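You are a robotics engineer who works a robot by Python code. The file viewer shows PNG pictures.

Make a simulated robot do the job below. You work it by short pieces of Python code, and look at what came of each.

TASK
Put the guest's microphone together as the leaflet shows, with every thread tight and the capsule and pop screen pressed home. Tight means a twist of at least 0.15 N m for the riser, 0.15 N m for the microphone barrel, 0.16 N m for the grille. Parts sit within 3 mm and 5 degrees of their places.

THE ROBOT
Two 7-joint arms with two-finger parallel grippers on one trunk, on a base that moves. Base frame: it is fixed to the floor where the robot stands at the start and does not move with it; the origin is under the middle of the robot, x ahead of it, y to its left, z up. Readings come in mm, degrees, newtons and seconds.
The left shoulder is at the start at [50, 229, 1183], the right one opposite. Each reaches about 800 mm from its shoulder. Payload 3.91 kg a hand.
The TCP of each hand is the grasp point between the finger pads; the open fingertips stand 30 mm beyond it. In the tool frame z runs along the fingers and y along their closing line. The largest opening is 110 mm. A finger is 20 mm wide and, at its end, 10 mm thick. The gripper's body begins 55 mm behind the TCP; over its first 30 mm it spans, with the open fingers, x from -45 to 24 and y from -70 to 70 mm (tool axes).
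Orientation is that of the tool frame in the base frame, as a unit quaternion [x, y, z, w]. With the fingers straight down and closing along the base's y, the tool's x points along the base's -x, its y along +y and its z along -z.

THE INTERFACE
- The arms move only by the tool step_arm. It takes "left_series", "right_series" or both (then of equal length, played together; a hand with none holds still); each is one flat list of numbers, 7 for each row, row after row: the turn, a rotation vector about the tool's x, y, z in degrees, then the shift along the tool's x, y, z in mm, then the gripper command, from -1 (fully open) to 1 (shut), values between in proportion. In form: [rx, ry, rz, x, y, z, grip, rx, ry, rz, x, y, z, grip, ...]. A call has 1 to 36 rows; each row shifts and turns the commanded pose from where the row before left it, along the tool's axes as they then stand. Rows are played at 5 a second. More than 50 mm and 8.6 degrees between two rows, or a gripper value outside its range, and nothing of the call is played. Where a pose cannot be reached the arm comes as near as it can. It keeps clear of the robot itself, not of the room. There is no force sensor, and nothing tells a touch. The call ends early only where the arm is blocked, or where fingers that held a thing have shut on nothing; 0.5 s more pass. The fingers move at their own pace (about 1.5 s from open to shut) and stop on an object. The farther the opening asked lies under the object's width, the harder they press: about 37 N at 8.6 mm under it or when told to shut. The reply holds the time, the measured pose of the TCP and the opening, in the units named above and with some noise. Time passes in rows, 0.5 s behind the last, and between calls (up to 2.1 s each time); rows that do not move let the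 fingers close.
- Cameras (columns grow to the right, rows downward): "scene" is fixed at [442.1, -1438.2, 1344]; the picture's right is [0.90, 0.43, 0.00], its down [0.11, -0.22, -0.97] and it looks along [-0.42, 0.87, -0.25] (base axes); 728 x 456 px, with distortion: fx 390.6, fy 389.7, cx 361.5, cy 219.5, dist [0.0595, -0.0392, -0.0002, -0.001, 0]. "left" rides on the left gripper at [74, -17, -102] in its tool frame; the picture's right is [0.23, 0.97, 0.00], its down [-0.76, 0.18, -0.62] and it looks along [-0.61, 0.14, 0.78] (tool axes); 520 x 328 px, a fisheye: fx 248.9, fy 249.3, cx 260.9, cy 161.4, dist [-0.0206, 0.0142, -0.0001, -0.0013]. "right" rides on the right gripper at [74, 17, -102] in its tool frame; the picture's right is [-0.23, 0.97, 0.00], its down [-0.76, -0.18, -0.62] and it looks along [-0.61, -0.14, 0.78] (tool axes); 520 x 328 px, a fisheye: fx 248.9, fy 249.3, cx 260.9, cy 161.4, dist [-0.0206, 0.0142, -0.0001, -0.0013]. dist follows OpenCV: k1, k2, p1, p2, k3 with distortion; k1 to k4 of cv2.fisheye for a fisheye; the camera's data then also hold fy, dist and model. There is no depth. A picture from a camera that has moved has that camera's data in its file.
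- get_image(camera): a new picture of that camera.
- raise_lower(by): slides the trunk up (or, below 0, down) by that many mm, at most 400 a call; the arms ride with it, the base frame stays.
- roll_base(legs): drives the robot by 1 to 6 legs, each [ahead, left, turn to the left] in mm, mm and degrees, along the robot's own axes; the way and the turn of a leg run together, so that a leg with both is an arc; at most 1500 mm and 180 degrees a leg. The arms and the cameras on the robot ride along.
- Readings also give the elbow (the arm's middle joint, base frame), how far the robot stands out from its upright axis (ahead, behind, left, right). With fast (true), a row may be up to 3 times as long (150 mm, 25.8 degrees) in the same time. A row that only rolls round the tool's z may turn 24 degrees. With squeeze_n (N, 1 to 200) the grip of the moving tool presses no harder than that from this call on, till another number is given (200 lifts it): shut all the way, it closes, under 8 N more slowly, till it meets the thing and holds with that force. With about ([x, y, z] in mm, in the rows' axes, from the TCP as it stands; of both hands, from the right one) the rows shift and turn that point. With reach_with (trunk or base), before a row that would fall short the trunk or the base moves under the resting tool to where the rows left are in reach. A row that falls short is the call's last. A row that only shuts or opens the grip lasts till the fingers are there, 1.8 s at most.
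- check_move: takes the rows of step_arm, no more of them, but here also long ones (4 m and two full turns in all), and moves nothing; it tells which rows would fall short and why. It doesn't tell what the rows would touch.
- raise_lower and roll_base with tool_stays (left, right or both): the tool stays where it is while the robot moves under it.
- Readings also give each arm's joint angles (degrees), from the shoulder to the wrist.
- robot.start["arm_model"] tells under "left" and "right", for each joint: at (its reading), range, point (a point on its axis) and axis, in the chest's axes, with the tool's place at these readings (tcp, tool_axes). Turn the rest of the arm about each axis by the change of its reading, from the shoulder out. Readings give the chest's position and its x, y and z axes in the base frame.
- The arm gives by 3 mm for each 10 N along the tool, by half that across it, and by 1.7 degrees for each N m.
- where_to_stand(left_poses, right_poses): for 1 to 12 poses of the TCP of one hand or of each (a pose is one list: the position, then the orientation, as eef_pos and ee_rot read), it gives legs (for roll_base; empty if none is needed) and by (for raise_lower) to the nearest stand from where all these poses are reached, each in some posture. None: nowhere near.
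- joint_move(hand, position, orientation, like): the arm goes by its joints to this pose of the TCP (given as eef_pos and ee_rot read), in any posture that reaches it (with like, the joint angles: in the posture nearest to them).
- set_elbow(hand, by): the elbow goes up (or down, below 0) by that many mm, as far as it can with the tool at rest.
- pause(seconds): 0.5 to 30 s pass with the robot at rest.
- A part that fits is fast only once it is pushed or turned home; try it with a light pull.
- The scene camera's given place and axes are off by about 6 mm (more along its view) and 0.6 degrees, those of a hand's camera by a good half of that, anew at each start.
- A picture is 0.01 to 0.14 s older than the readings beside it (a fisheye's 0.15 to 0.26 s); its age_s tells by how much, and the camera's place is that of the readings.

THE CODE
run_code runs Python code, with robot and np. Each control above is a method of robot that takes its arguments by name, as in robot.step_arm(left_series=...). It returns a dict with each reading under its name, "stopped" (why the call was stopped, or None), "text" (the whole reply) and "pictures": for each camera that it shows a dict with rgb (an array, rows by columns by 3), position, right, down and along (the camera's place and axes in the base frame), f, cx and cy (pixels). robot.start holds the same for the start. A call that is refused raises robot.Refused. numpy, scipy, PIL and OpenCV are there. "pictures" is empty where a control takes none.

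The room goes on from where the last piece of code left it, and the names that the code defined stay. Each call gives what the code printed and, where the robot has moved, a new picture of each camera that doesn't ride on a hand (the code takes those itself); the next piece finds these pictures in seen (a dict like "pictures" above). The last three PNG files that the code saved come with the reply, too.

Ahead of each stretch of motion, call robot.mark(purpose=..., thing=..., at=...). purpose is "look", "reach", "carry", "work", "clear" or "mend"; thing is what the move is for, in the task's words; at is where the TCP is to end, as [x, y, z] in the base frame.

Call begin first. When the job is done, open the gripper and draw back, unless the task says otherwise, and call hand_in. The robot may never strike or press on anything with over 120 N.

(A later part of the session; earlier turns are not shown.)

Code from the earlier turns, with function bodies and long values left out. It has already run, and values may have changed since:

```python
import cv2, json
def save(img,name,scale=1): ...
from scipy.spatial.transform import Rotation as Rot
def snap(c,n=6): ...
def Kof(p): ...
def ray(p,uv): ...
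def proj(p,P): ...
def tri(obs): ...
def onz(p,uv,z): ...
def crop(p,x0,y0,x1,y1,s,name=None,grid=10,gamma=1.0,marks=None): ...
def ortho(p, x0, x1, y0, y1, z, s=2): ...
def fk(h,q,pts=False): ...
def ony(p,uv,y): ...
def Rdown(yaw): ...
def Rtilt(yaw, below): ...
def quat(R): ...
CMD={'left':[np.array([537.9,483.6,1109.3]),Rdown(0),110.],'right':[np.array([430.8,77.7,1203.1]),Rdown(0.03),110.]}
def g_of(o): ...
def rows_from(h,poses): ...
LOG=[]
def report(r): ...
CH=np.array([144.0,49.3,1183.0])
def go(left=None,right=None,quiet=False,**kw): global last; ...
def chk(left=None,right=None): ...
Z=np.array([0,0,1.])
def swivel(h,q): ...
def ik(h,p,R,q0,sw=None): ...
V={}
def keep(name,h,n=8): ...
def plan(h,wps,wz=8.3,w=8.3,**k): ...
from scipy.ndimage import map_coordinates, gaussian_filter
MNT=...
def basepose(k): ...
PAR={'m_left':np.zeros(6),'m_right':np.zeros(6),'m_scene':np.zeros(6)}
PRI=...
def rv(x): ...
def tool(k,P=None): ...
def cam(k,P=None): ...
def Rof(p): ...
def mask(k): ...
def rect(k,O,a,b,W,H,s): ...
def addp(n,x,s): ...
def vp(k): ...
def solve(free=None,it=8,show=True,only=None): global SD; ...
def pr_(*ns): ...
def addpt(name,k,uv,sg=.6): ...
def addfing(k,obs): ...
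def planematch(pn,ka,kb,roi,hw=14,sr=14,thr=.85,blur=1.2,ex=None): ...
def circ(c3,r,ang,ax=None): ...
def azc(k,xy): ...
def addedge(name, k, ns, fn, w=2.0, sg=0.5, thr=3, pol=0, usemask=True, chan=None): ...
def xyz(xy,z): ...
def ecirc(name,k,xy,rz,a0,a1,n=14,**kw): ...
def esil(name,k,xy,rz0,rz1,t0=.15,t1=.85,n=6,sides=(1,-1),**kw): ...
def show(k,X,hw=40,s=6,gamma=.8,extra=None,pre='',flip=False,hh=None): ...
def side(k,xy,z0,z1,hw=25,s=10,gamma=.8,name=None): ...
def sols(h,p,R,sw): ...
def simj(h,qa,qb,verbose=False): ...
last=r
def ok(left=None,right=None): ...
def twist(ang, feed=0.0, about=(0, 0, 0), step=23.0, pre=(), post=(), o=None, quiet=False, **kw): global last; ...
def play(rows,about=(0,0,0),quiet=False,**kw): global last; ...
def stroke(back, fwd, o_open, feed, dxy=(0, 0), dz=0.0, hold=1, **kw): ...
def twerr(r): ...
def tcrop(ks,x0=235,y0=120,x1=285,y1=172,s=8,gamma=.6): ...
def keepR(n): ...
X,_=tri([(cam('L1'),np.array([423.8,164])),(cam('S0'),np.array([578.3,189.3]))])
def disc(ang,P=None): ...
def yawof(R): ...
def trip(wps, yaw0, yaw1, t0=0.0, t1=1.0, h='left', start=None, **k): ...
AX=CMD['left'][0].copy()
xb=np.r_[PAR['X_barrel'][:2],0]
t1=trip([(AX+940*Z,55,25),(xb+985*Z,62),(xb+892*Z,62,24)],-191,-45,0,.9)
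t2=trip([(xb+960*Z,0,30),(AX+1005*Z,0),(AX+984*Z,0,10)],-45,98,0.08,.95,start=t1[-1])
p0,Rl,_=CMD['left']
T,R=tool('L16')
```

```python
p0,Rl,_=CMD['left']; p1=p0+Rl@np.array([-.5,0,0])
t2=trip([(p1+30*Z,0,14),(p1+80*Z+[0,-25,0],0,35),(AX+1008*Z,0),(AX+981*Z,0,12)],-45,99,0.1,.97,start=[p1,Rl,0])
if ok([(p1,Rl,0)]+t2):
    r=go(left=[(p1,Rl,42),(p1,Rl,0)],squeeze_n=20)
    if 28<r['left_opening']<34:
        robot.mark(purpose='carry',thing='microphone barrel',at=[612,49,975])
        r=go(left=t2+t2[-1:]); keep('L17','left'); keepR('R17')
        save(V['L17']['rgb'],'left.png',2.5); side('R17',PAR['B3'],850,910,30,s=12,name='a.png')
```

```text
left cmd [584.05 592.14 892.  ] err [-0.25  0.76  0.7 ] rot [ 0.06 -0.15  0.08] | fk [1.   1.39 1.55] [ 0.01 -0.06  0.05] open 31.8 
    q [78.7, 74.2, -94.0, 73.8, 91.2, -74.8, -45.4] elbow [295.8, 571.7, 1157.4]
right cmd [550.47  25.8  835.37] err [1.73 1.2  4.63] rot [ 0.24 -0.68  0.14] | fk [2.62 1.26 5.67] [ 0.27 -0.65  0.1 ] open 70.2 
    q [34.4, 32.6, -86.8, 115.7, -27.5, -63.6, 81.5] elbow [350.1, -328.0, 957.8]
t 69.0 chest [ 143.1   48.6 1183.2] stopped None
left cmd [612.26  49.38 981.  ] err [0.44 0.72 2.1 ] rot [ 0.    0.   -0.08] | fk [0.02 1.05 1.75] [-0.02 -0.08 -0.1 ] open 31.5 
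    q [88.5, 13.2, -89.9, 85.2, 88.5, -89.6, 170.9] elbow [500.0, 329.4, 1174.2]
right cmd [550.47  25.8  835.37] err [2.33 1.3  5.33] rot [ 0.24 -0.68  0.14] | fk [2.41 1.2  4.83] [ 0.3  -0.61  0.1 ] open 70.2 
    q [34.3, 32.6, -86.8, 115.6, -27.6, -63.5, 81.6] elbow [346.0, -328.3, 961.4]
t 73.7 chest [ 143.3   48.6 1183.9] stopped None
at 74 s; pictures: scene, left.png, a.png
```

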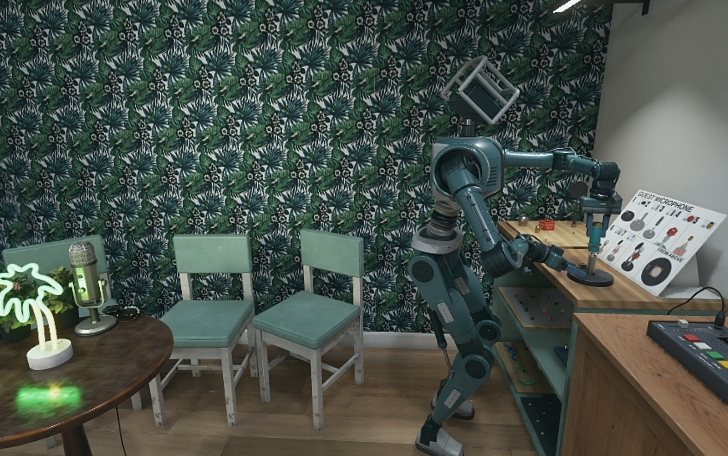

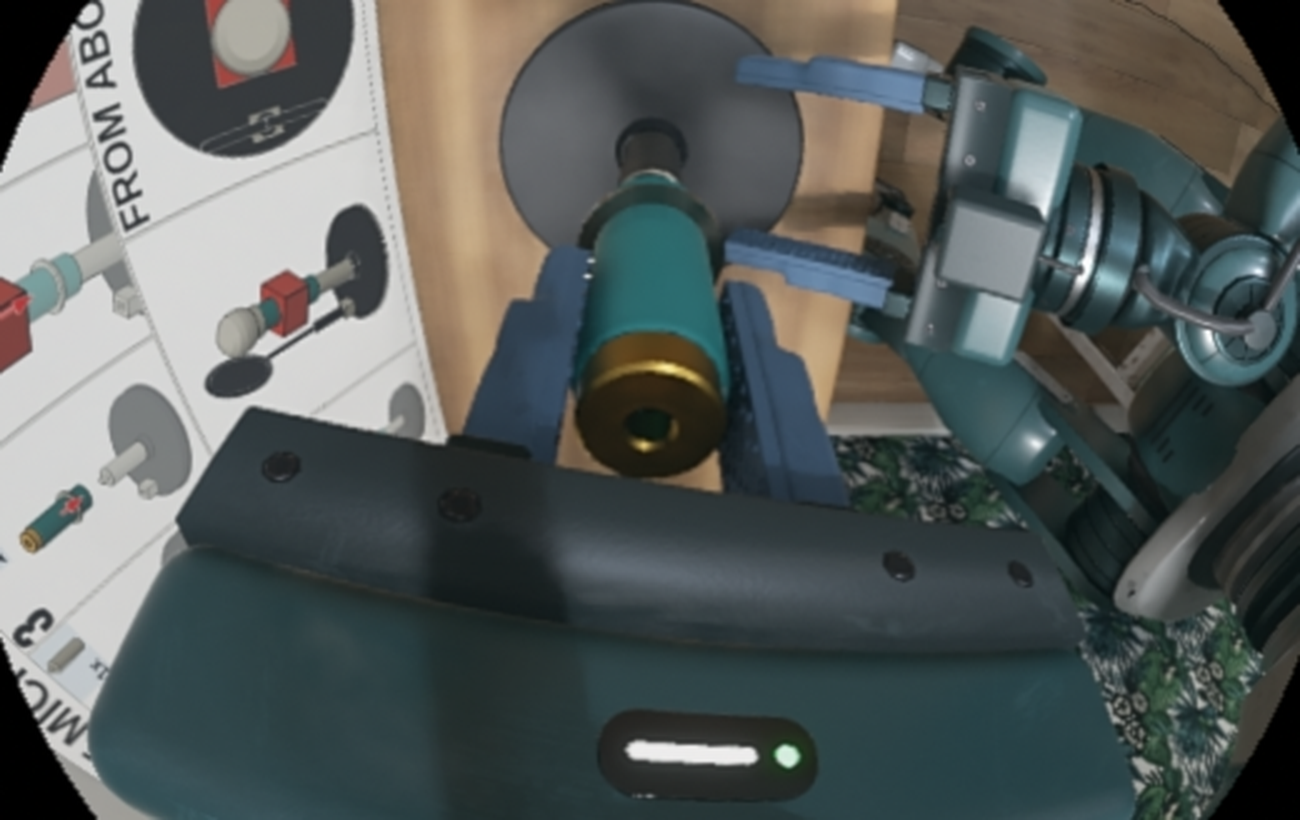

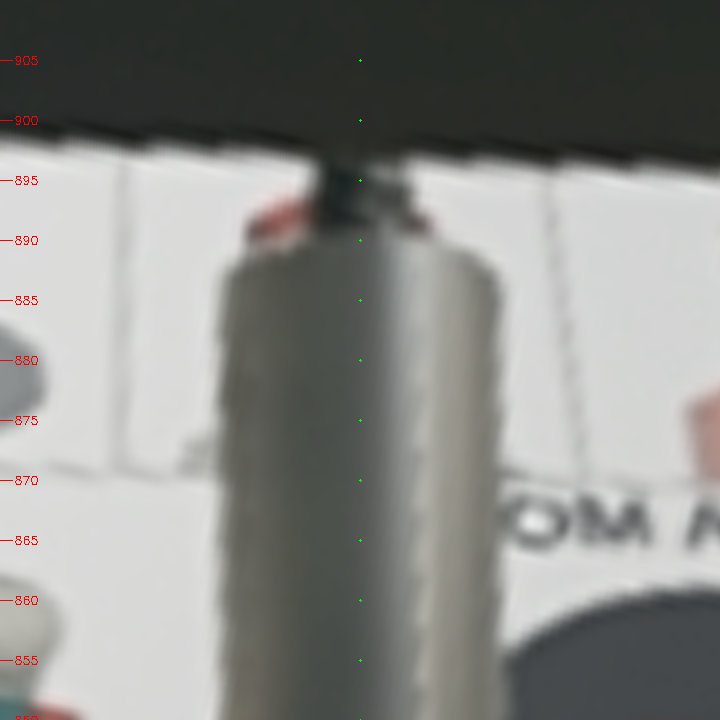

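```python
def basefit(k,xy='B3'):
    vp(k); planematch('leaf',k,'R2',(10,15,440,318))
    for w in (3,1.5):
        ecirc('Bbot',k,xy,'Bbot2',-45,45,w=w); ecirc('boss0',k,xy,'boss0',-80,80,w=w,thr=1.5); solve(['v_'+k,xy],show=False,it=3)
basefit('L17')
addp('H2',PAR['B3'],3); addp('H2top',[PAR['BAtop'][0],1000.7],[.1,1]); addp('H2a',[15.8,930],[.2,.01]); addp('H2b',[15.8,989],[.2,.01])
k='L17'
for w in (3,1.5):
    ecirc('H2top',k,'H2','H2top',115,245,w=w,usemask=False); solve(['H2','H2top'],show=False,it=3)
T,R=tool(k); pr_('B3','H2','H2top','v_L17'); print(T,R.T@(xyz('H2',PAR['H2top'][1])-T),R.T@(xyz('B3',894)-T))
ex=[circ(T+R@[0,0,z],r_,np.arange(0,360,10)) for z,r_ in ((-18.3,13.8),(58,21),(82.7,15.5))]+[circ(xyz('B3',885.5),11.5,np.arange(180,360,10))]
T0,R0_=tool('L16'); ex0=[circ(xyz('BA',T0[2]-z),r_,np.arange(0,360,10)) for z,r_ in ((-18.3,13.8),(58,21),(82.7,15.5))]
save(np.hstack([show(k,xyz('H2',955),50,6,gamma=.55,hh=80,extra=ex),show('L16',xyz('BA',865),50,6,gamma=.55,hh=80,extra=ex0,pre=None)]),'a.png')
```

```text
leaf L17 R2 21
B3 [612.45  50.08] +- None
H2 [612.2  50.3] +- [0.36 0.87]
H2top [  13.81 1000.5 ] +- [0.1  0.88]
v_L17 [-0.03 -0.19 -0.59  0.05  0.1  -0.25] +- None
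[612.34  50.22 982.49] [ -0.1    0.14 -18.01] [ 0.19 -0.14 88.49]
at 74 s; pictures: a.png
```

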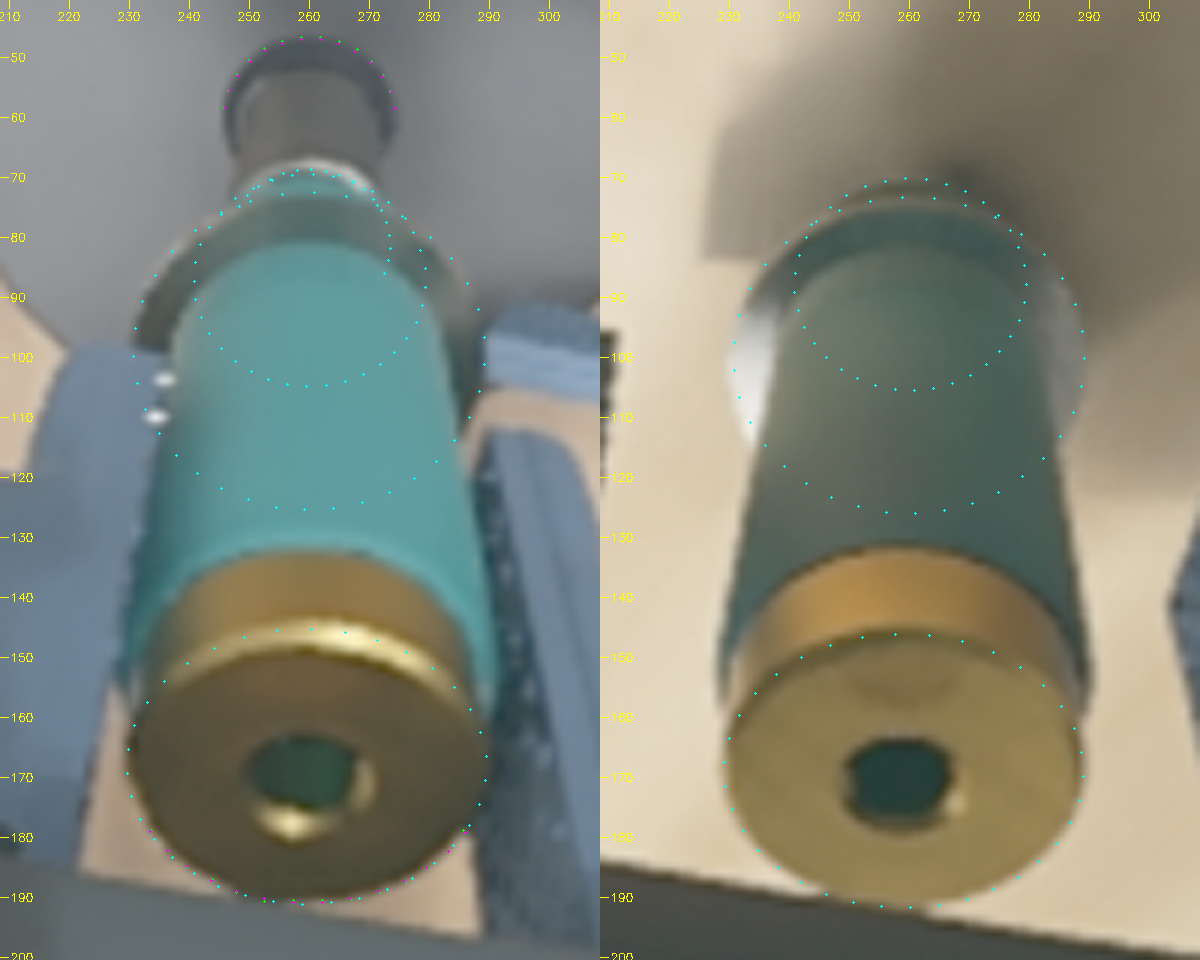

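```python
def keepR(n,ref='R15'):
    keep(n,'right');V[n]['same']=ref;V[n]['bp']=basepose(ref)
r=play([[0,0,0,0,0,d,1] for d in (3.5,2.7,2,1.8)]); keepR('R18')
robot.mark(purpose='work',thing='microphone barrel',at=[612,49,967])
r=twist(332,1.4,step=23.9,post=[(-2.5,0),(-2,0),(0,0)]); keepR('R19'); keep('L19','left')
save(np.hstack([side(k,PAR['B3'],870,905,22,s=12) for k in ('R18','R19')]),'a.png')
```

```text
left cmd [612.26  49.38 971.  ] err [-0.66  1.72  1.8 ] rot [-0.25  0.06 -0.08] | fk [0.43 0.95 2.93] [-0.16  0.   -0.12] open 31.5 
    q [87.6, 13.2, -90.3, 85.0, 87.8, -88.8, 170.7] elbow [502.7, 329.0, 1168.1]
right cmd [550.47  25.8  835.37] err [2.13 1.1  5.33] rot [ 0.24 -0.68  0.14] | fk [2.41 1.2  4.83] [ 0.3  -0.61  0.1 ] open 70.2 
    q [34.3, 32.6, -86.8, 115.6, -27.6, -63.5, 81.6] elbow [346.0, -328.3, 961.4]
t 74.6 chest [ 143.1   48.8 1182.5] stopped None
["left joints allow a turn about the tool's z of: [340.0, 0.0]"]
left cmd [612.26  49.38 974.1 ] err [-0.36  0.22 -1.4 ] rot [-0.05 -0.1  -0.23] | fk [-0.18  1.11 -1.54] [-0.08 -0.08 -0.24] open 31.5 
    q [89.0, 13.2, -92.4, 85.2, 89.2, -87.2, -161.2] elbow [499.7, 331.4, 1175.6]
right cmd [550.47  25.8  835.37] err [2.53 1.3  5.33] rot [ 0.24 -0.68  0.14] | fk [2.41 1.2  4.83] [ 0.3  -0.61  0.1 ] open 70.2 
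    q [34.3, 32.6, -86.8, 115.6, -27.6, -63.5, 81.6] elbow [346.0, -328.3, 961.4]
t 78.1 chest [ 143.8   47.5 1182. ] stopped None
["left joints allow a turn about the tool's z of: [10.0, -330.0]"]
at 78 s; pictures: scene, a.png
```

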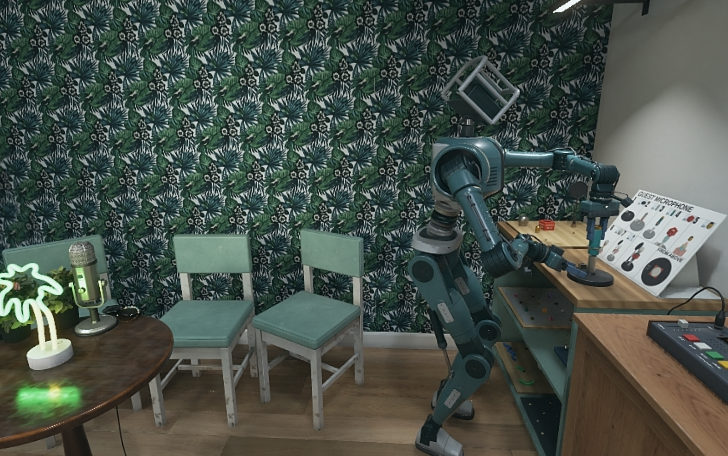

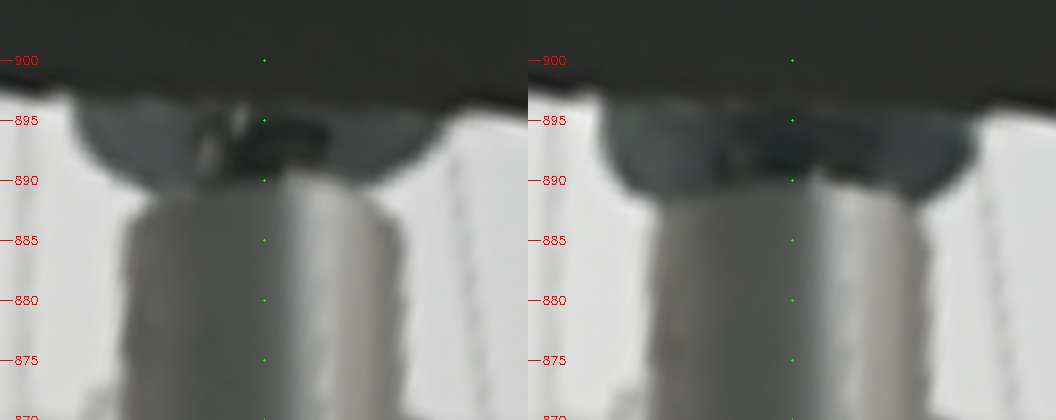

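```python
ks=['R19']
for i,dz in enumerate((-2.5,.1,.1)):
    r=stroke(332,334 if i==0 else 332,44,1.55,(0,0),dz); n=f'R2{i}'; keepR(n); ks.append(n)
    if r['stopped'] or twerr(r)>.2: break
keep('L22','left')
save(np.hstack([side(k,PAR['B3'],870,905,19,s=10) for k in ks]),'a.png')
```

```text
left cmd [612.26  49.38 970.05] err [-1.16 -0.18  0.75] rot [ 0.05 -0.15 -0.03] | fk [0.27 0.56 0.86] [ 0.05 -0.18 -0.05] open 31.5 
    q [89.0, 13.0, -92.7, 85.0, 89.1, -87.0, -163.0] elbow [499.6, 328.0, 1178.8]
right cmd [550.47  25.8  835.37] err [2.33 1.4  5.33] rot [ 0.24 -0.68  0.14] | fk [2.8  1.14 4.62] [ 0.26 -0.71  0.14] open 70.2 
    q [34.3, 32.6, -86.8, 115.5, -27.7, -63.4, 81.6] elbow [346.0, -328.3, 961.4]
t 86.0 chest [ 143.4   47.6 1182.4] stopped None
["left joints allow a turn about the tool's z of: [0.0, -330.0]"]
left cmd [612.26  49.38 968.6 ] err [-1.06  0.22  0.3 ] rot [ 0.1  -0.05 -0.03] | fk [ 0.02  1.47 -0.6 ] [ 0.14 -0.04 -0.07] open 31.5 
    q [88.3, 13.1, -92.3, 85.0, 88.5, -87.3, -163.1] elbow [499.0, 330.4, 1176.1]
right cmd [550.47  25.8  835.37] err [1.93 1.6  5.33] rot [ 0.24 -0.68  0.14] | fk [2.19 1.19 3.39] [ 0.31 -0.57  0.12] open 70.2 
    q [34.6, 32.6, -87.3, 115.4, -27.7, -63.5, 82.1] elbow [347.8, -327.9, 960.8]
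t 93.8 chest [ 142.5   48.7 1183.4] stopped None
["left joints allow a turn about the tool's z of: [0.0, -330.0]"]
left cmd [612.26  49.38 967.15] err [-0.76  0.42  0.35] rot [-0.   -0.26 -0.28] | fk [ 0.32  1.17 -3.35] [ 0.04 -0.21 -0.2 ] open 31.7 
    q [87.8, 13.1, -92.4, 85.0, 87.9, -86.9, -163.2] elbow [499.0, 330.4, 1176.1]
right cmd [550.47  25.8  835.37] err [2.13 1.4  5.33] rot [ 0.24 -0.68  0.14] | fk [2.21 1.26 0.52] [ 0.29 -0.59  0.13] open 70.2 
    q [34.4, 32.5, -87.4, 114.9, -28.1, -63.2, 82.4] elbow [350.2, -331.6, 962.8]
t 101.6 chest [ 143.7   48.5 1186.7] stopped None
["left joints allow a turn about the tool's z of: [0.0, -330.0]"]
at 102 s; pictures: scene, a.png
```

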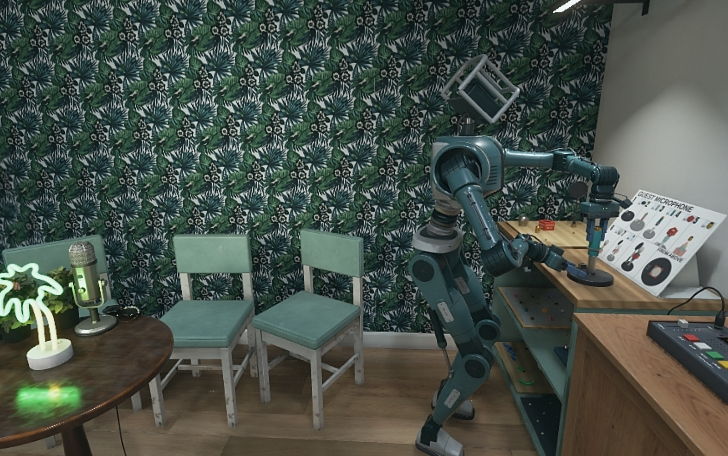

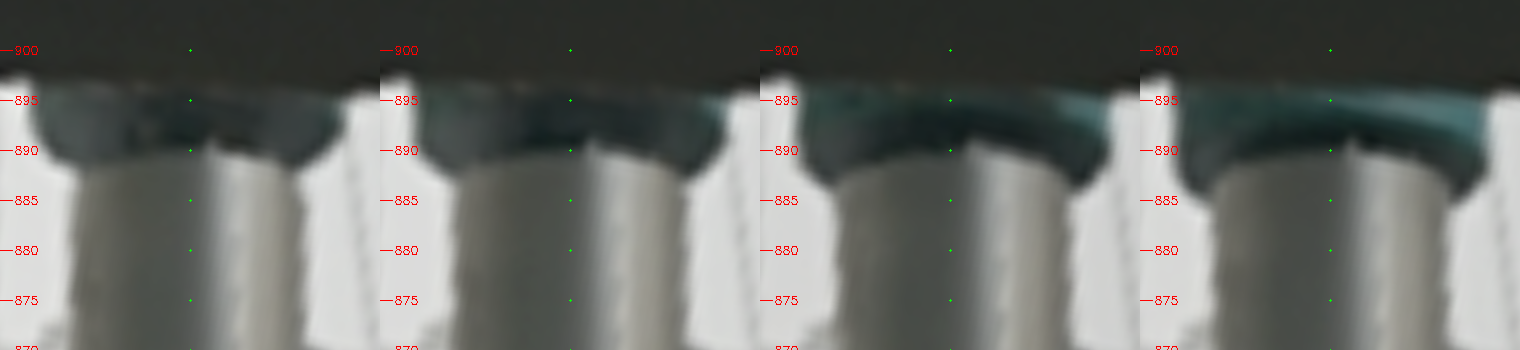

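```python
_keep=keep
def keep(name,h,n=8):
    p=_keep(name,h,n)
    if h!='scene':
        T,R=fk(h,p['q']); ch=np.r_[143.5,48.8,last['chest position'][2]]; t,Rm=MNT[h]; Rc=Rof(p)@Rm.T; Rr=Rot.from_matrix([R,Rot.from_quat(p['rot']).as_matrix(),Rc]).mean().as_matrix()
        p['bp']=(0.3*(T+ch)+0.5*p['tcp']+0.2*(p['position']-Rc@t),Rr)
    return p
_report=report
def report(r):
    CH[:]=[143.5,48.8,r['chest position'][2]]; _report(r)
r=stroke(332,228,44,1.1,(0,0),0); keepR('R23'); keep('L23','left')
save(np.hstack([side(k,PAR['B3'],870,905,19,s=10) for k in ['R22','R23']]),'a.png')
```

```text
left cmd [612.26  49.38 966.05] err [-0.16 -0.58 -0.05] rot [-0.05  0.1  -0.07] | fk [-0.42 -0.21  0.55] [-0.12  0.08  0.03] open 31.7 
    q [88.0, 13.0, -92.1, 84.8, 88.4, -87.2, -59.1] elbow [498.5, 331.5, 1171.0]
right cmd [550.47  25.8  835.37] err [1.93 1.4  5.33] rot [ 0.24 -0.68  0.14] | fk [1.54 1.13 4.44] [ 0.27 -0.65  0.23] open 70.2 
    q [34.7, 32.6, -87.3, 115.6, -27.6, -63.6, 81.9] elbow [354.0, -331.9, 959.3]
t 108.7 chest [ 143.5   48.  1182.7] stopped None
["left joints allow a turn about the tool's z of: [110.0, -230.0]"]
at 109 s; pictures: scene, a.png
```

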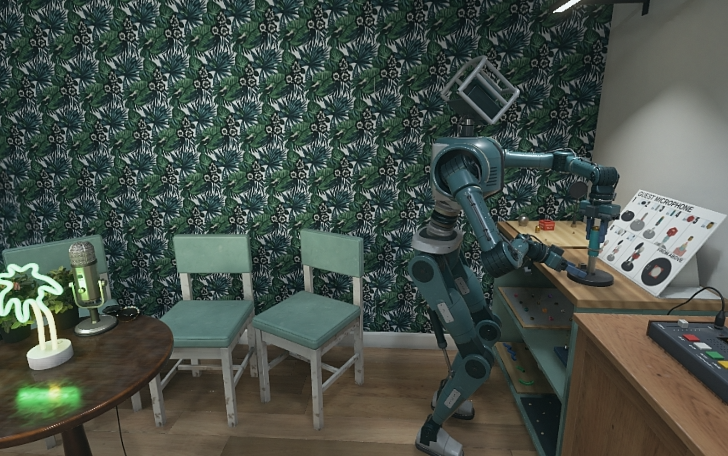

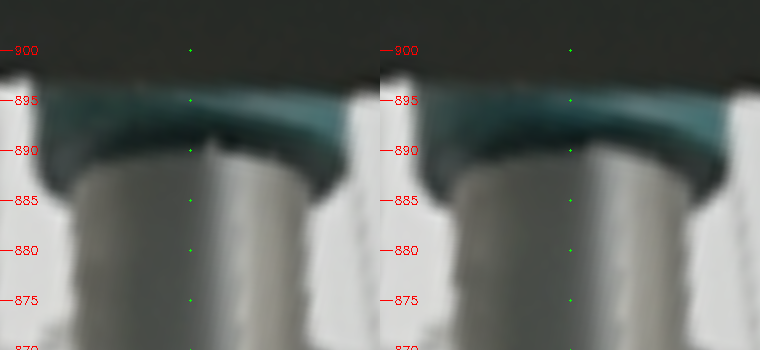

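```python
r=play([[0,0,a,0,0,.03,1] for a in (12,12,10,8,6,6,6)]+[[0,0,0,0,0,0,1]]); keepR('R24'); keep('L24','left')
save(np.hstack([side(k,PAR['B3'],870,905,19,s=10) for k in ['R23','R24']]),'a.png')
save(tcrop(['L22','L23','L24'],222,120,298,198,6),'b.png')
```

```text
left cmd [612.26  49.38 965.84] err [ 0.14 -0.28  0.06] rot [0.  0.  0.1] | fk [-0.5   0.1   0.53] [-0.01 -0.03  0.13] open 31.6 
    q [88.4, 13.0, -92.8, 84.9, 88.7, -86.7, -118.9] elbow [500.7, 329.5, 1175.5]
right cmd [550.47  25.8  835.37] err [2.03 1.3  5.33] rot [ 0.24 -0.68  0.14] | fk [2.03 0.76 4.89] [ 0.27 -0.71  0.13] open 70.2 
    q [34.7, 32.6, -87.3, 115.5, -27.7, -63.6, 82.0] elbow [354.0, -331.9, 959.3]
t 110.4 chest [ 142.7   49.5 1183.4] stopped None
["left joints allow a turn about the tool's z of: [50.0, -290.0]"]
at 110 s; pictures: scene, a.png, b.png
```

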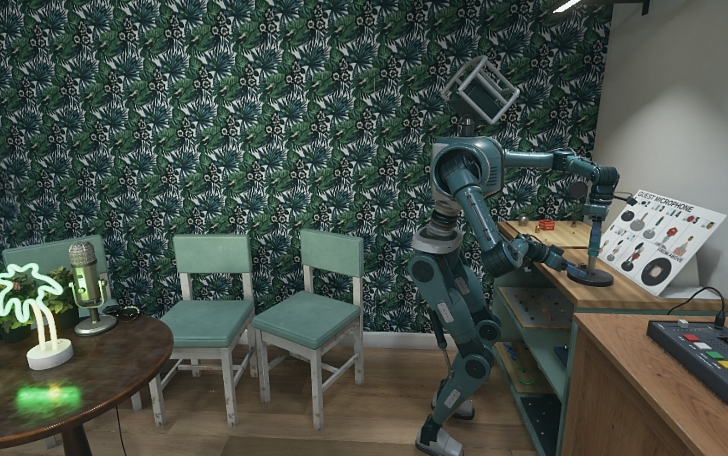

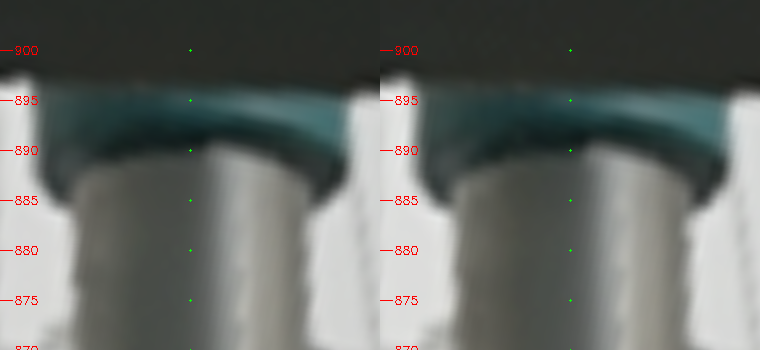

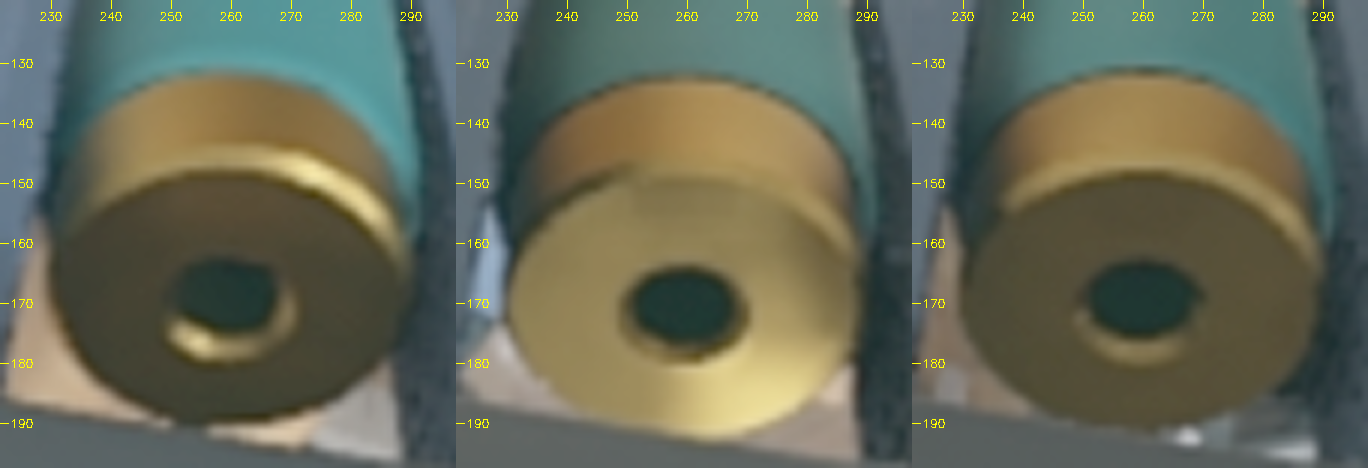

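```python
r=play([[0,0,a,0,0,.02,1] for a in (10,9,7,6,6,6)]+[[0,0,0,0,0,0,1]]); keepR('R25'); keep('L25','left')
save(np.hstack([side(k,PAR['B3'],810,905,19,s=10) for k in ['R23','R24','R25']]),'a.png')
```

```text
left cmd [612.26  49.38 965.72] err [ 0.24 -0.68  0.18] rot [0.15 0.05 0.08] | fk [ 0.14 -0.32  1.15] [ 0.13 -0.    0.13] open 31.5 
    q [88.6, 12.8, -92.9, 84.6, 88.9, -86.8, -163.0] elbow [500.9, 327.5, 1175.2]
right cmd [550.47  25.8  835.37] err [2.03 1.6  5.33] rot [ 0.24 -0.68  0.14] | fk [1.54 1.13 4.74] [ 0.27 -0.65  0.23] open 70.2 
    q [34.7, 32.6, -87.3, 115.6, -27.6, -63.6, 81.9] elbow [354.0, -331.9, 959.3]
t 111.9 chest [ 142.7   49.7 1183. ] stopped None
["left joints allow a turn about the tool's z of: [0.0, -330.0]"]
at 112 s; pictures: scene, a.png
```

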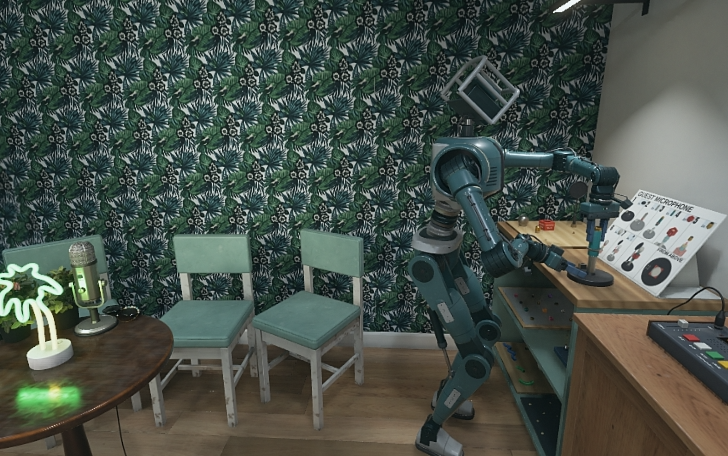

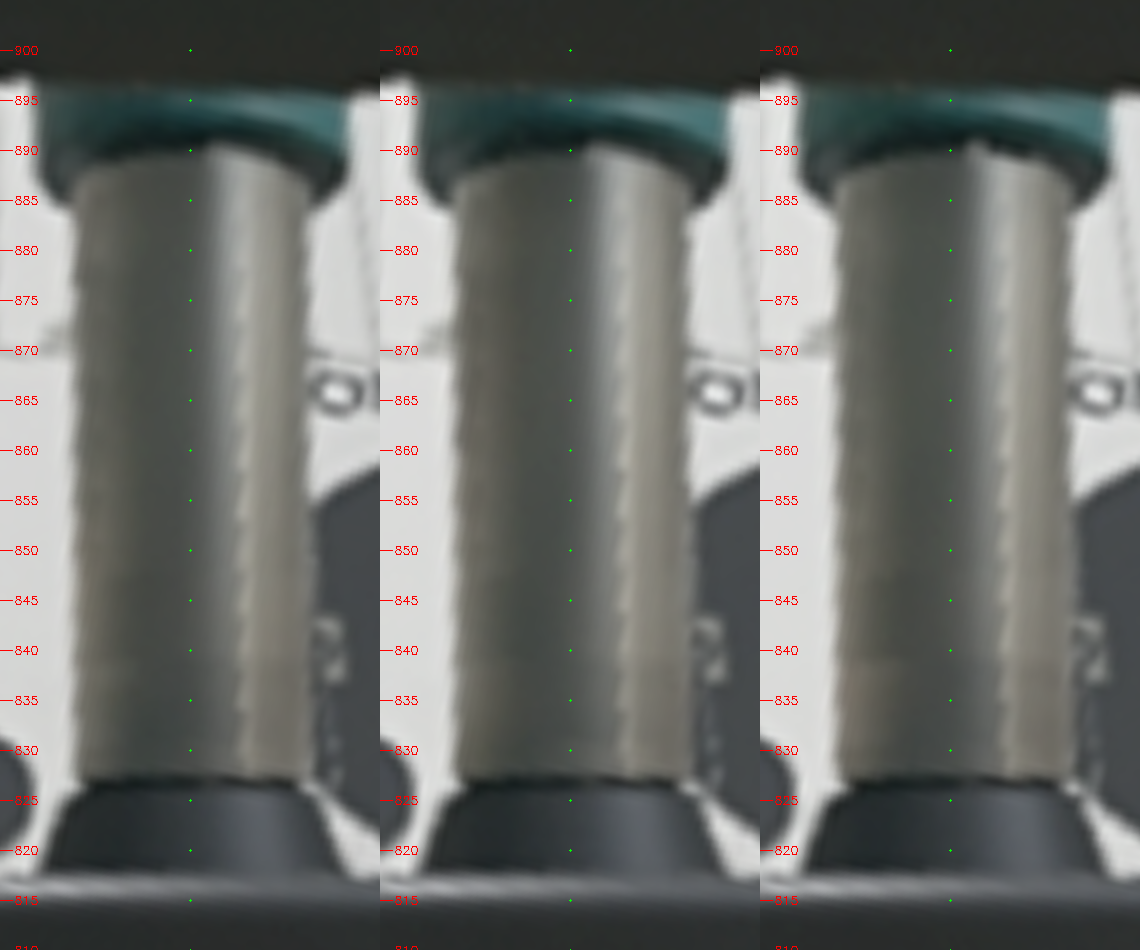

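```python
def sideraw(k,xy,z0,z1,x0,x1,s=5):
    c_=cam(k); d=np.r_[np.array(xy[:2])-c_['position'][:2],0]; d/=np.linalg.norm(d); a=np.cross(d,Z)
    X,Y=np.meshgrid(np.arange(x0,x1,1/s),np.arange(z1,z0,-1/s)); uv=proj(c_,np.r_[xy[:2],0]+X[...,None]*a+Y[...,None]*Z).astype(np.float32)
    return cv2.remap(c_['rgb'].astype(np.float32),uv[...,0],uv[...,1],cv2.INTER_CUBIC)
for k in ['R18','R19','R20','R21','R22','R23','R24','R25']:
    o=[]
    for x0,x1 in ((-19,-11),(11,19)):
        g=sideraw(k,PAR['B3'],879,893,x0,x1).mean(2); wht=np.percentile(g,85); o.append(np.clip((g-50)/(wht-50),0,1).sum()/25)
    g=sideraw(k,PAR['B3'],853,863,20,35).mean(2); ref=np.clip((g-60)/(np.percentile(g,95)-60),0,1).mean()*10
    print(k,np.array(o),round(sum(o),2),round(ref,2))
def unwrap(k,xy,r_,z0,z1,s=6,a=75):
    c_=cam(k); az=azc(k,xy); A,Y=np.meshgrid(np.radians(az+np.linspace(-a,a,150)),np.arange(z1,z0,-1/s))
    uv=proj(c_,np.stack([xy[0]+r_*np.cos(A),xy[1]+r_*np.sin(A),Y],-1)).astype(np.float32); g=cv2.remap(c_['rgb'].astype(np.float32),uv[...,0],uv[...,1],cv2.INTER_CUBIC).mean(2)
    g=np.log(g+5); g=g-gaussian_filter(g,(25,0)); return np.clip(128+g*1200,0,255).astype(np.uint8)
for k in ['R16','R17']: V[k]['same']='R15';V[k]['bp']=basepose('R15')
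save(np.hstack([np.pad(unwrap(k,PAR['B3'],11.7,828,884,s=10),((0,0),(3,3))) for k in ['R13','R14','R15','R16','R19','R21','R22','R23','R24','R25']]),'a.png')
for lg,cm in LOG[-16:]:
    R=cm['left'][1]; print(lg['t'],Rot.from_matrix(Rot.from_quat(lg['left_ee_rot']).as_matrix()@R.T).as_rotvec(degrees=True)[2].round(2),Rot.from_matrix(fk('left',lg['left_joint angles'])[1]@R.T).as_rotvec(degrees=True)[2].round(2),lg['left_eef_pos'],cm['left'][0])
```

```text
R18 [97.7  97.95] 195.64 3.02
R19 [88.54 88.1 ] 176.64 3.02
R20 [84.87 79.56] 164.43 2.99
R21 [81.2  69.89] 151.09 3.02
R22 [72.82 69.15] 141.98 3.0
R23 [72.46 67.13] 139.58 3.03
R24 [73.09 66.4 ] 139.49 3.05
R25 [74.92 64.39] 139.31 3.04
45.2 -0.18 -0.26 [611.6, 50.1, 888.7] [612.26  49.38 888.1 ]
52.9 -0.03 -0.11 [611.2, 48.9, 886.9] [612.26  49.38 886.7 ]
59.6 -0.17 -0.05 [612.3, 49.6, 886.6] [612.26  49.38 885.6 ]
60.9 0.33 0.22 [612.3, 49.6, 886.7] [612.26  49.38 885.4 ]
62.0 0.45 0.48 [612.3, 49.5, 886.5] [612.26  49.38 885.4 ]
67.4 -0.03 -0.02 [584.5, 593.4, 892.6] [583.7  592.49 892.  ]
69.0 0.08 0.05 [583.8, 592.9, 892.7] [584.05 592.14 892.  ]
73.7 -0.08 -0.1 [612.7, 50.1, 983.1] [612.26  49.38 981.  ]
74.6 -0.08 -0.12 [611.6, 51.1, 972.8] [612.26  49.38 971.  ]
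78.1 -0.23 -0.24 [611.9, 49.6, 972.7] [612.26  49.38 974.1 ]
86.0 -0.03 -0.05 [611.1, 49.2, 970.8] [612.26  49.38 970.05]
93.8 -0.03 -0.07 [611.2, 49.6, 968.9] [612.26  49.38 968.6 ]
101.6 -0.28 -0.2 [611.5, 49.8, 967.5] [612.26  49.38 967.15]
108.7 -0.07 0.03 [612.1, 48.8, 966.0] [612.26  49.38 966.05]
110.4 0.1 0.13 [612.4, 49.1, 965.9] [612.26  49.38 965.84]
111.9 0.08 0.13 [612.5, 48.7, 965.9] [612.26  49.38 965.72]
at 112 s; pictures: a.png
```

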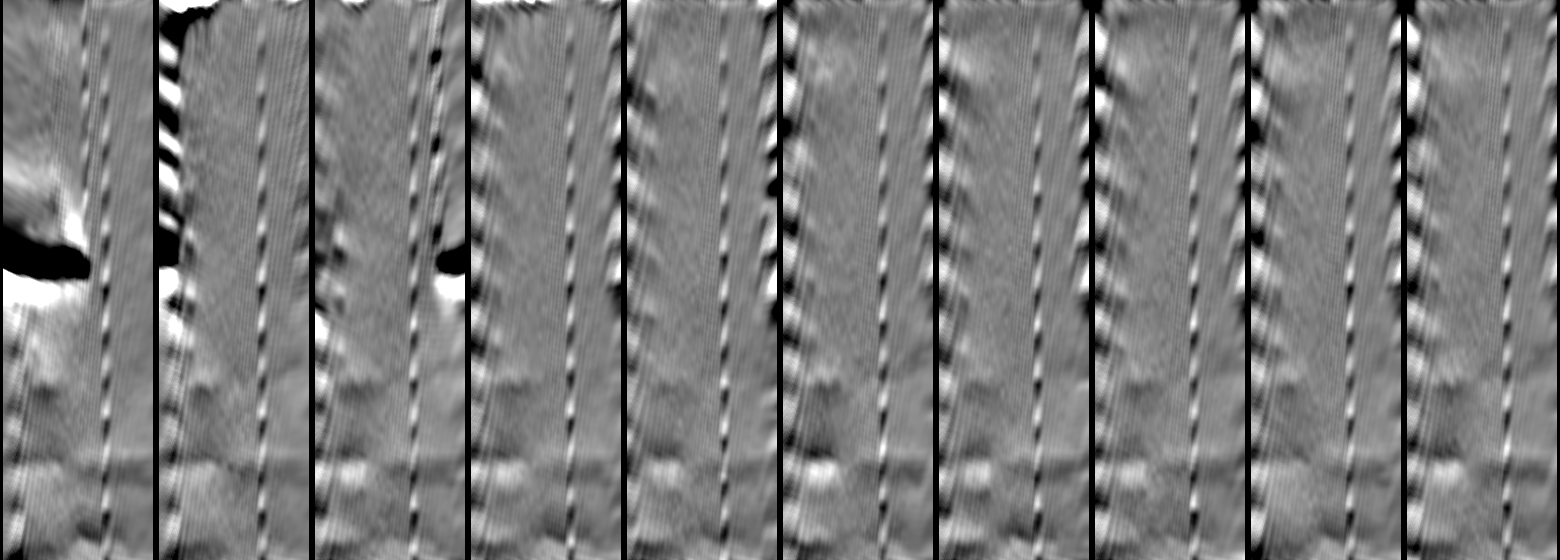

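```python
save(np.vstack([np.hstack([V[k]['rgb'][:200,100:420] for k in ks]) for ks in (['L22','L23'],['L24','L25'])]),'a.png',2.5)
for k in ['L19','L22','L23','L24','L25']:
    vp(k); PRI['v_'+k]=(np.zeros(6),np.array([.6,.6,.6,.1,.1,.8])); basefit(k)
    addp('T'+k,[PAR['BAtop'][0],985],[.05,5]); addp('TX'+k,PAR['B3'],.2)
    for w in (4,1.5):
        ecirc('Ttop',k,'TX'+k,'T'+k,115,245,w=w,usemask=False); solve(['T'+k,'TX'+k],show=False,it=3)
    print(k,PAR['T'+k],PAR['TX'+k],PAR['B3'],tool(k)[0],PAR['v_'+k],Rot.from_matrix(tool(k)[1]@V[k]['cmd'][1].T).as_rotvec(degrees=True))
save(np.hstack([ortho(cam(k),535,690,-25,130,833,2.5) for k in ['L13','L15','L23','L24']]),'b.png')
```

```text
leaf L19 R2 21
L19 [ 13.82 989.06] [612.42  50.05] [612.44  50.07] [612.25  49.77 971.93] [ 0.69 -0.1  -0.7  -0.04  0.01 -0.18] [-0.1  -0.13 -0.41]
leaf L22 R2 20
L22 [ 13.82 985.22] [612.2  49.8] [612.45  50.06] [611.97  49.96 966.86] [ 0.41  0.03  0.49  0.04  0.   -0.02] [ 0.04 -0.24 -0.26]
leaf L23 R2 0
L23 [ 13.82 985.45] [612.52  50.02] [612.45  50.05] [612.56  50.22 966.51] [ 0.48  1.15  0.05  0.09 -0.04 -0.07] [ 0.02  0.01 -0.06]
leaf L24 R2 2
L24 [ 13.83 985.35] [612.47  49.82] [612.44  50.06] [612.35  49.74 966.71] [ 0.37  0.51  0.61  0.1  -0.05  2.05] [ 0.1  -0.11  2.23]
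leaf L25 R2 19
L25 [ 13.83 984.4 ] [612.2   49.76] [612.44  50.05] [612.73  49.33 966.3 ] [ 0.3   0.32 -0.1   0.   -0.01  1.19] [ 0.15 -0.    1.25]
at 112 s; pictures: a.png, b.png
```

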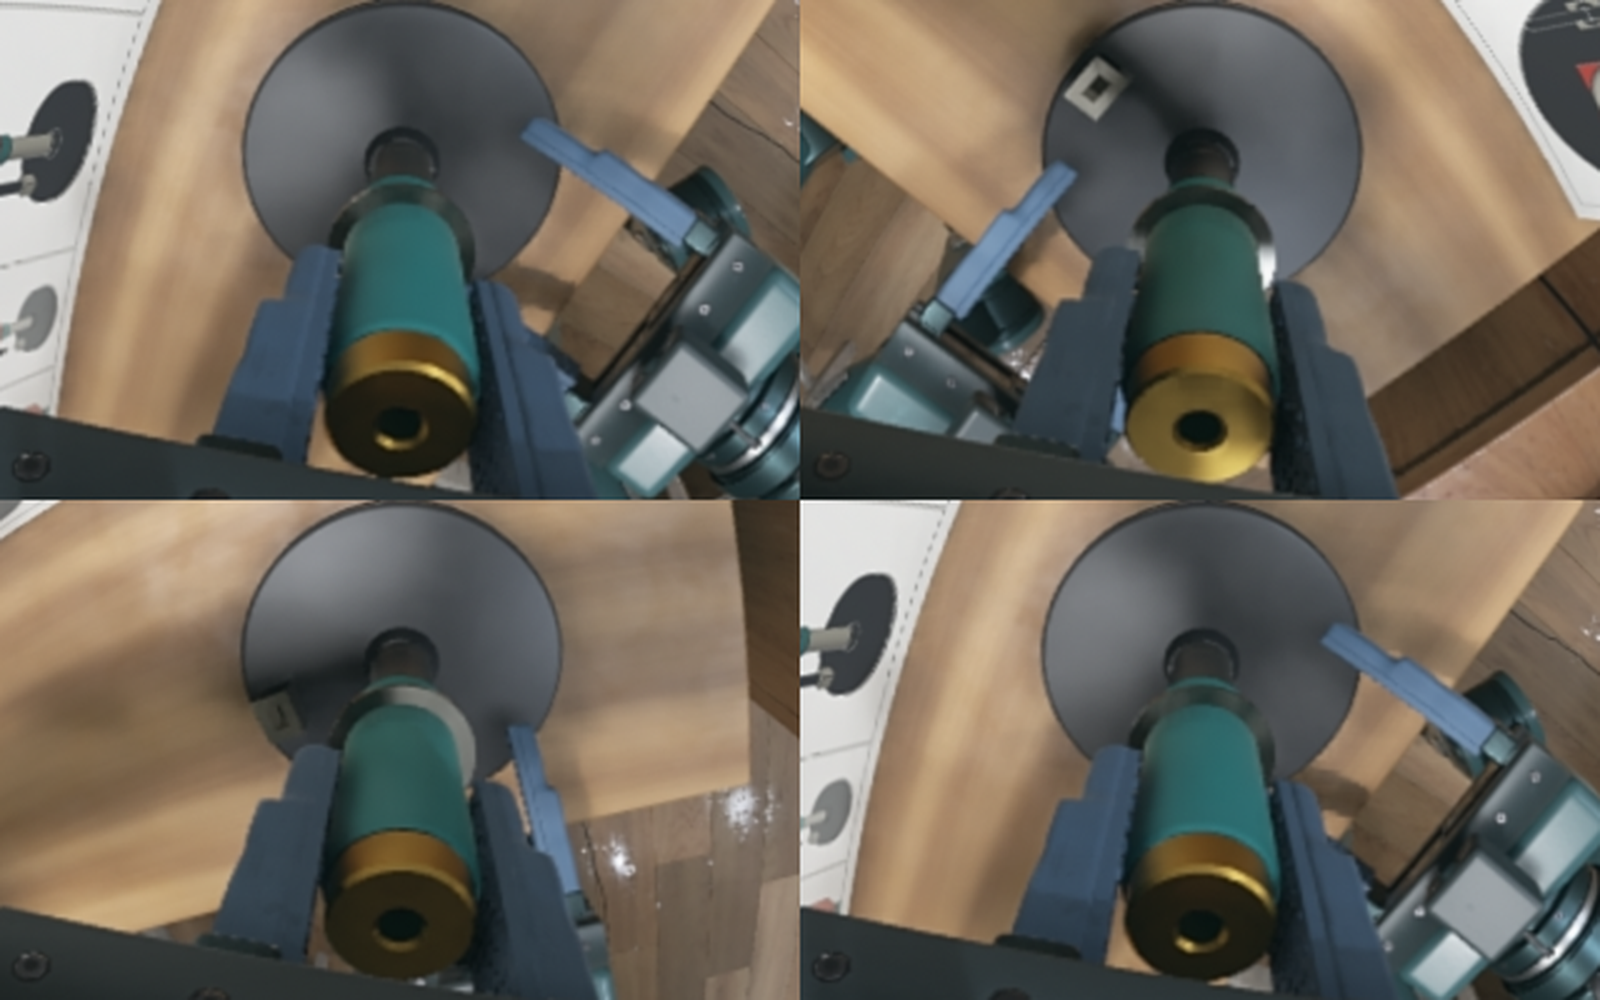

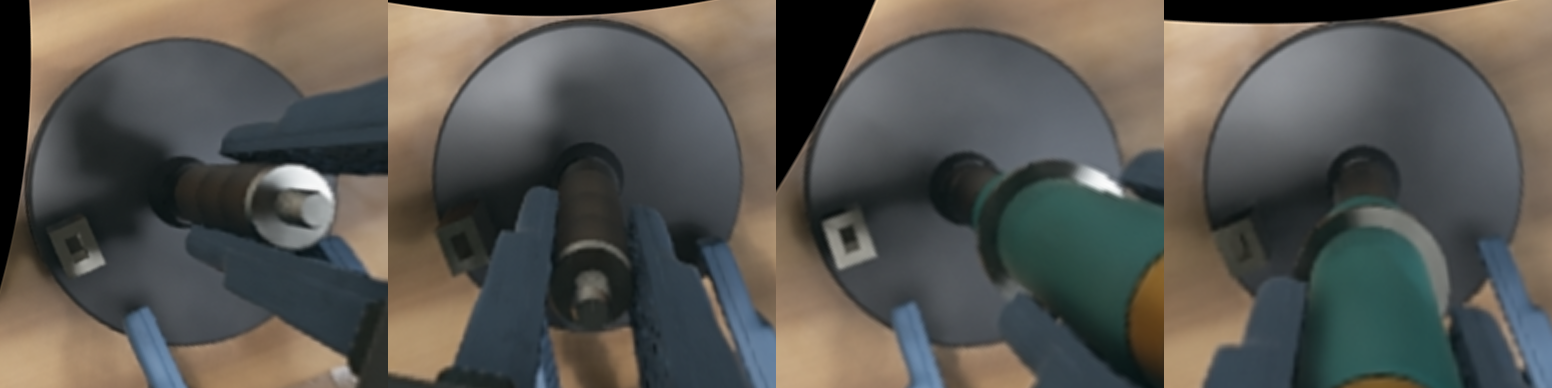

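```python
r=play([[0,0,.6,0,0,0,1]]*5); keep('L26','left')
vp('L26'); PRI['v_L26']=(np.zeros(6),np.array([.6,.6,.6,.1,.1,2])); basefit('L26'); print(Rot.from_matrix(tool('L26')[1]@V['L26']['cmd'][1].T).as_rotvec(degrees=True),V['L26']['age_s'])
```

```text
left cmd [612.26  49.38 965.72] err [ 0.04 -0.38  0.18] rot [-0.06 -0.1   0.36] | fk [-0.12  0.07  0.88] [-0.01 -0.13  0.33] open 31.3 
    q [88.5, 13.0, -92.8, 84.9, 88.7, -86.7, -165.7] elbow [499.2, 327.2, 1174.2]
right cmd [550.47  25.8  835.37] err [2.03 1.5  5.33] rot [ 0.24 -0.68  0.14] | fk [1.54 1.13 4.64] [ 0.27 -0.65  0.23] open 70.2 
    q [34.7, 32.6, -87.3, 115.6, -27.6, -63.6, 81.9] elbow [354.0, -331.9, 959.3]
t 113.1 chest [ 142.8   49.7 1182.9] stopped None
["left joints allow a turn about the tool's z of: [0.0, -340.0]"]
leaf L26 R2 16
[-0.02 -0.15  0.74] 0.21
at 113 s; pictures: scene
```

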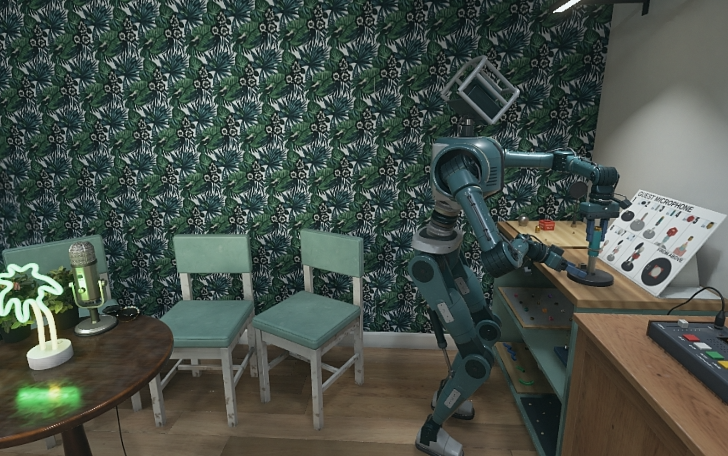

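```python
r=robot.pause(seconds=.5); last=r; report(r)
keep('L27','left',16); keepR('R27')
vp('L27'); PRI['v_L27']=(np.zeros(6),np.array([.6,.6,.6,.1,.1,2])); basefit('L27'); print(Rot.from_matrix(tool('L27')[1]@V['L27']['cmd'][1].T).as_rotvec(degrees=True))
def hp(k,x0=222,y0=60,x1=298,y1=198,s=5):
    g=np.log(V[k]['rgb'].astype(float).mean(2)+8); g=gaussian_filter(g,.5)-gaussian_filter(g,2); return cv2.resize(np.clip(128+g[y0:y1,x0:x1]*2000,0,255).astype(np.uint8),None,fx=s,fy=s,interpolation=cv2.INTER_CUBIC)
save(np.hstack([hp(k) for k in ['L19','L22','L25','L27']]),'a.png')
```

```text
left cmd [612.26  49.38 965.72] err [ 0.04 -0.38  0.18] rot [-0.06 -0.1   0.26] | fk [-0.62 -0.14  0.89] [-0.01 -0.13  0.13] open 31.6 
    q [88.5, 13.0, -92.8, 85.0, 88.7, -86.7, -165.8] elbow [498.1, 327.7, 1172.6]
right cmd [550.47  25.8  835.37] err [2.03 1.5  5.33] rot [ 0.24 -0.68  0.14] | fk [1.54 1.13 4.64] [ 0.27 -0.65  0.23] open 70.2 
    q [34.7, 32.6, -87.3, 115.6, -27.6, -63.6, 81.9] elbow [354.0, -331.9, 959.3]
t 113.6 chest [ 142.8   49.7 1182.9] stopped None
leaf L27 R2 15
[-0.03 -0.16  0.09]
at 114 s; pictures: scene, a.png
```

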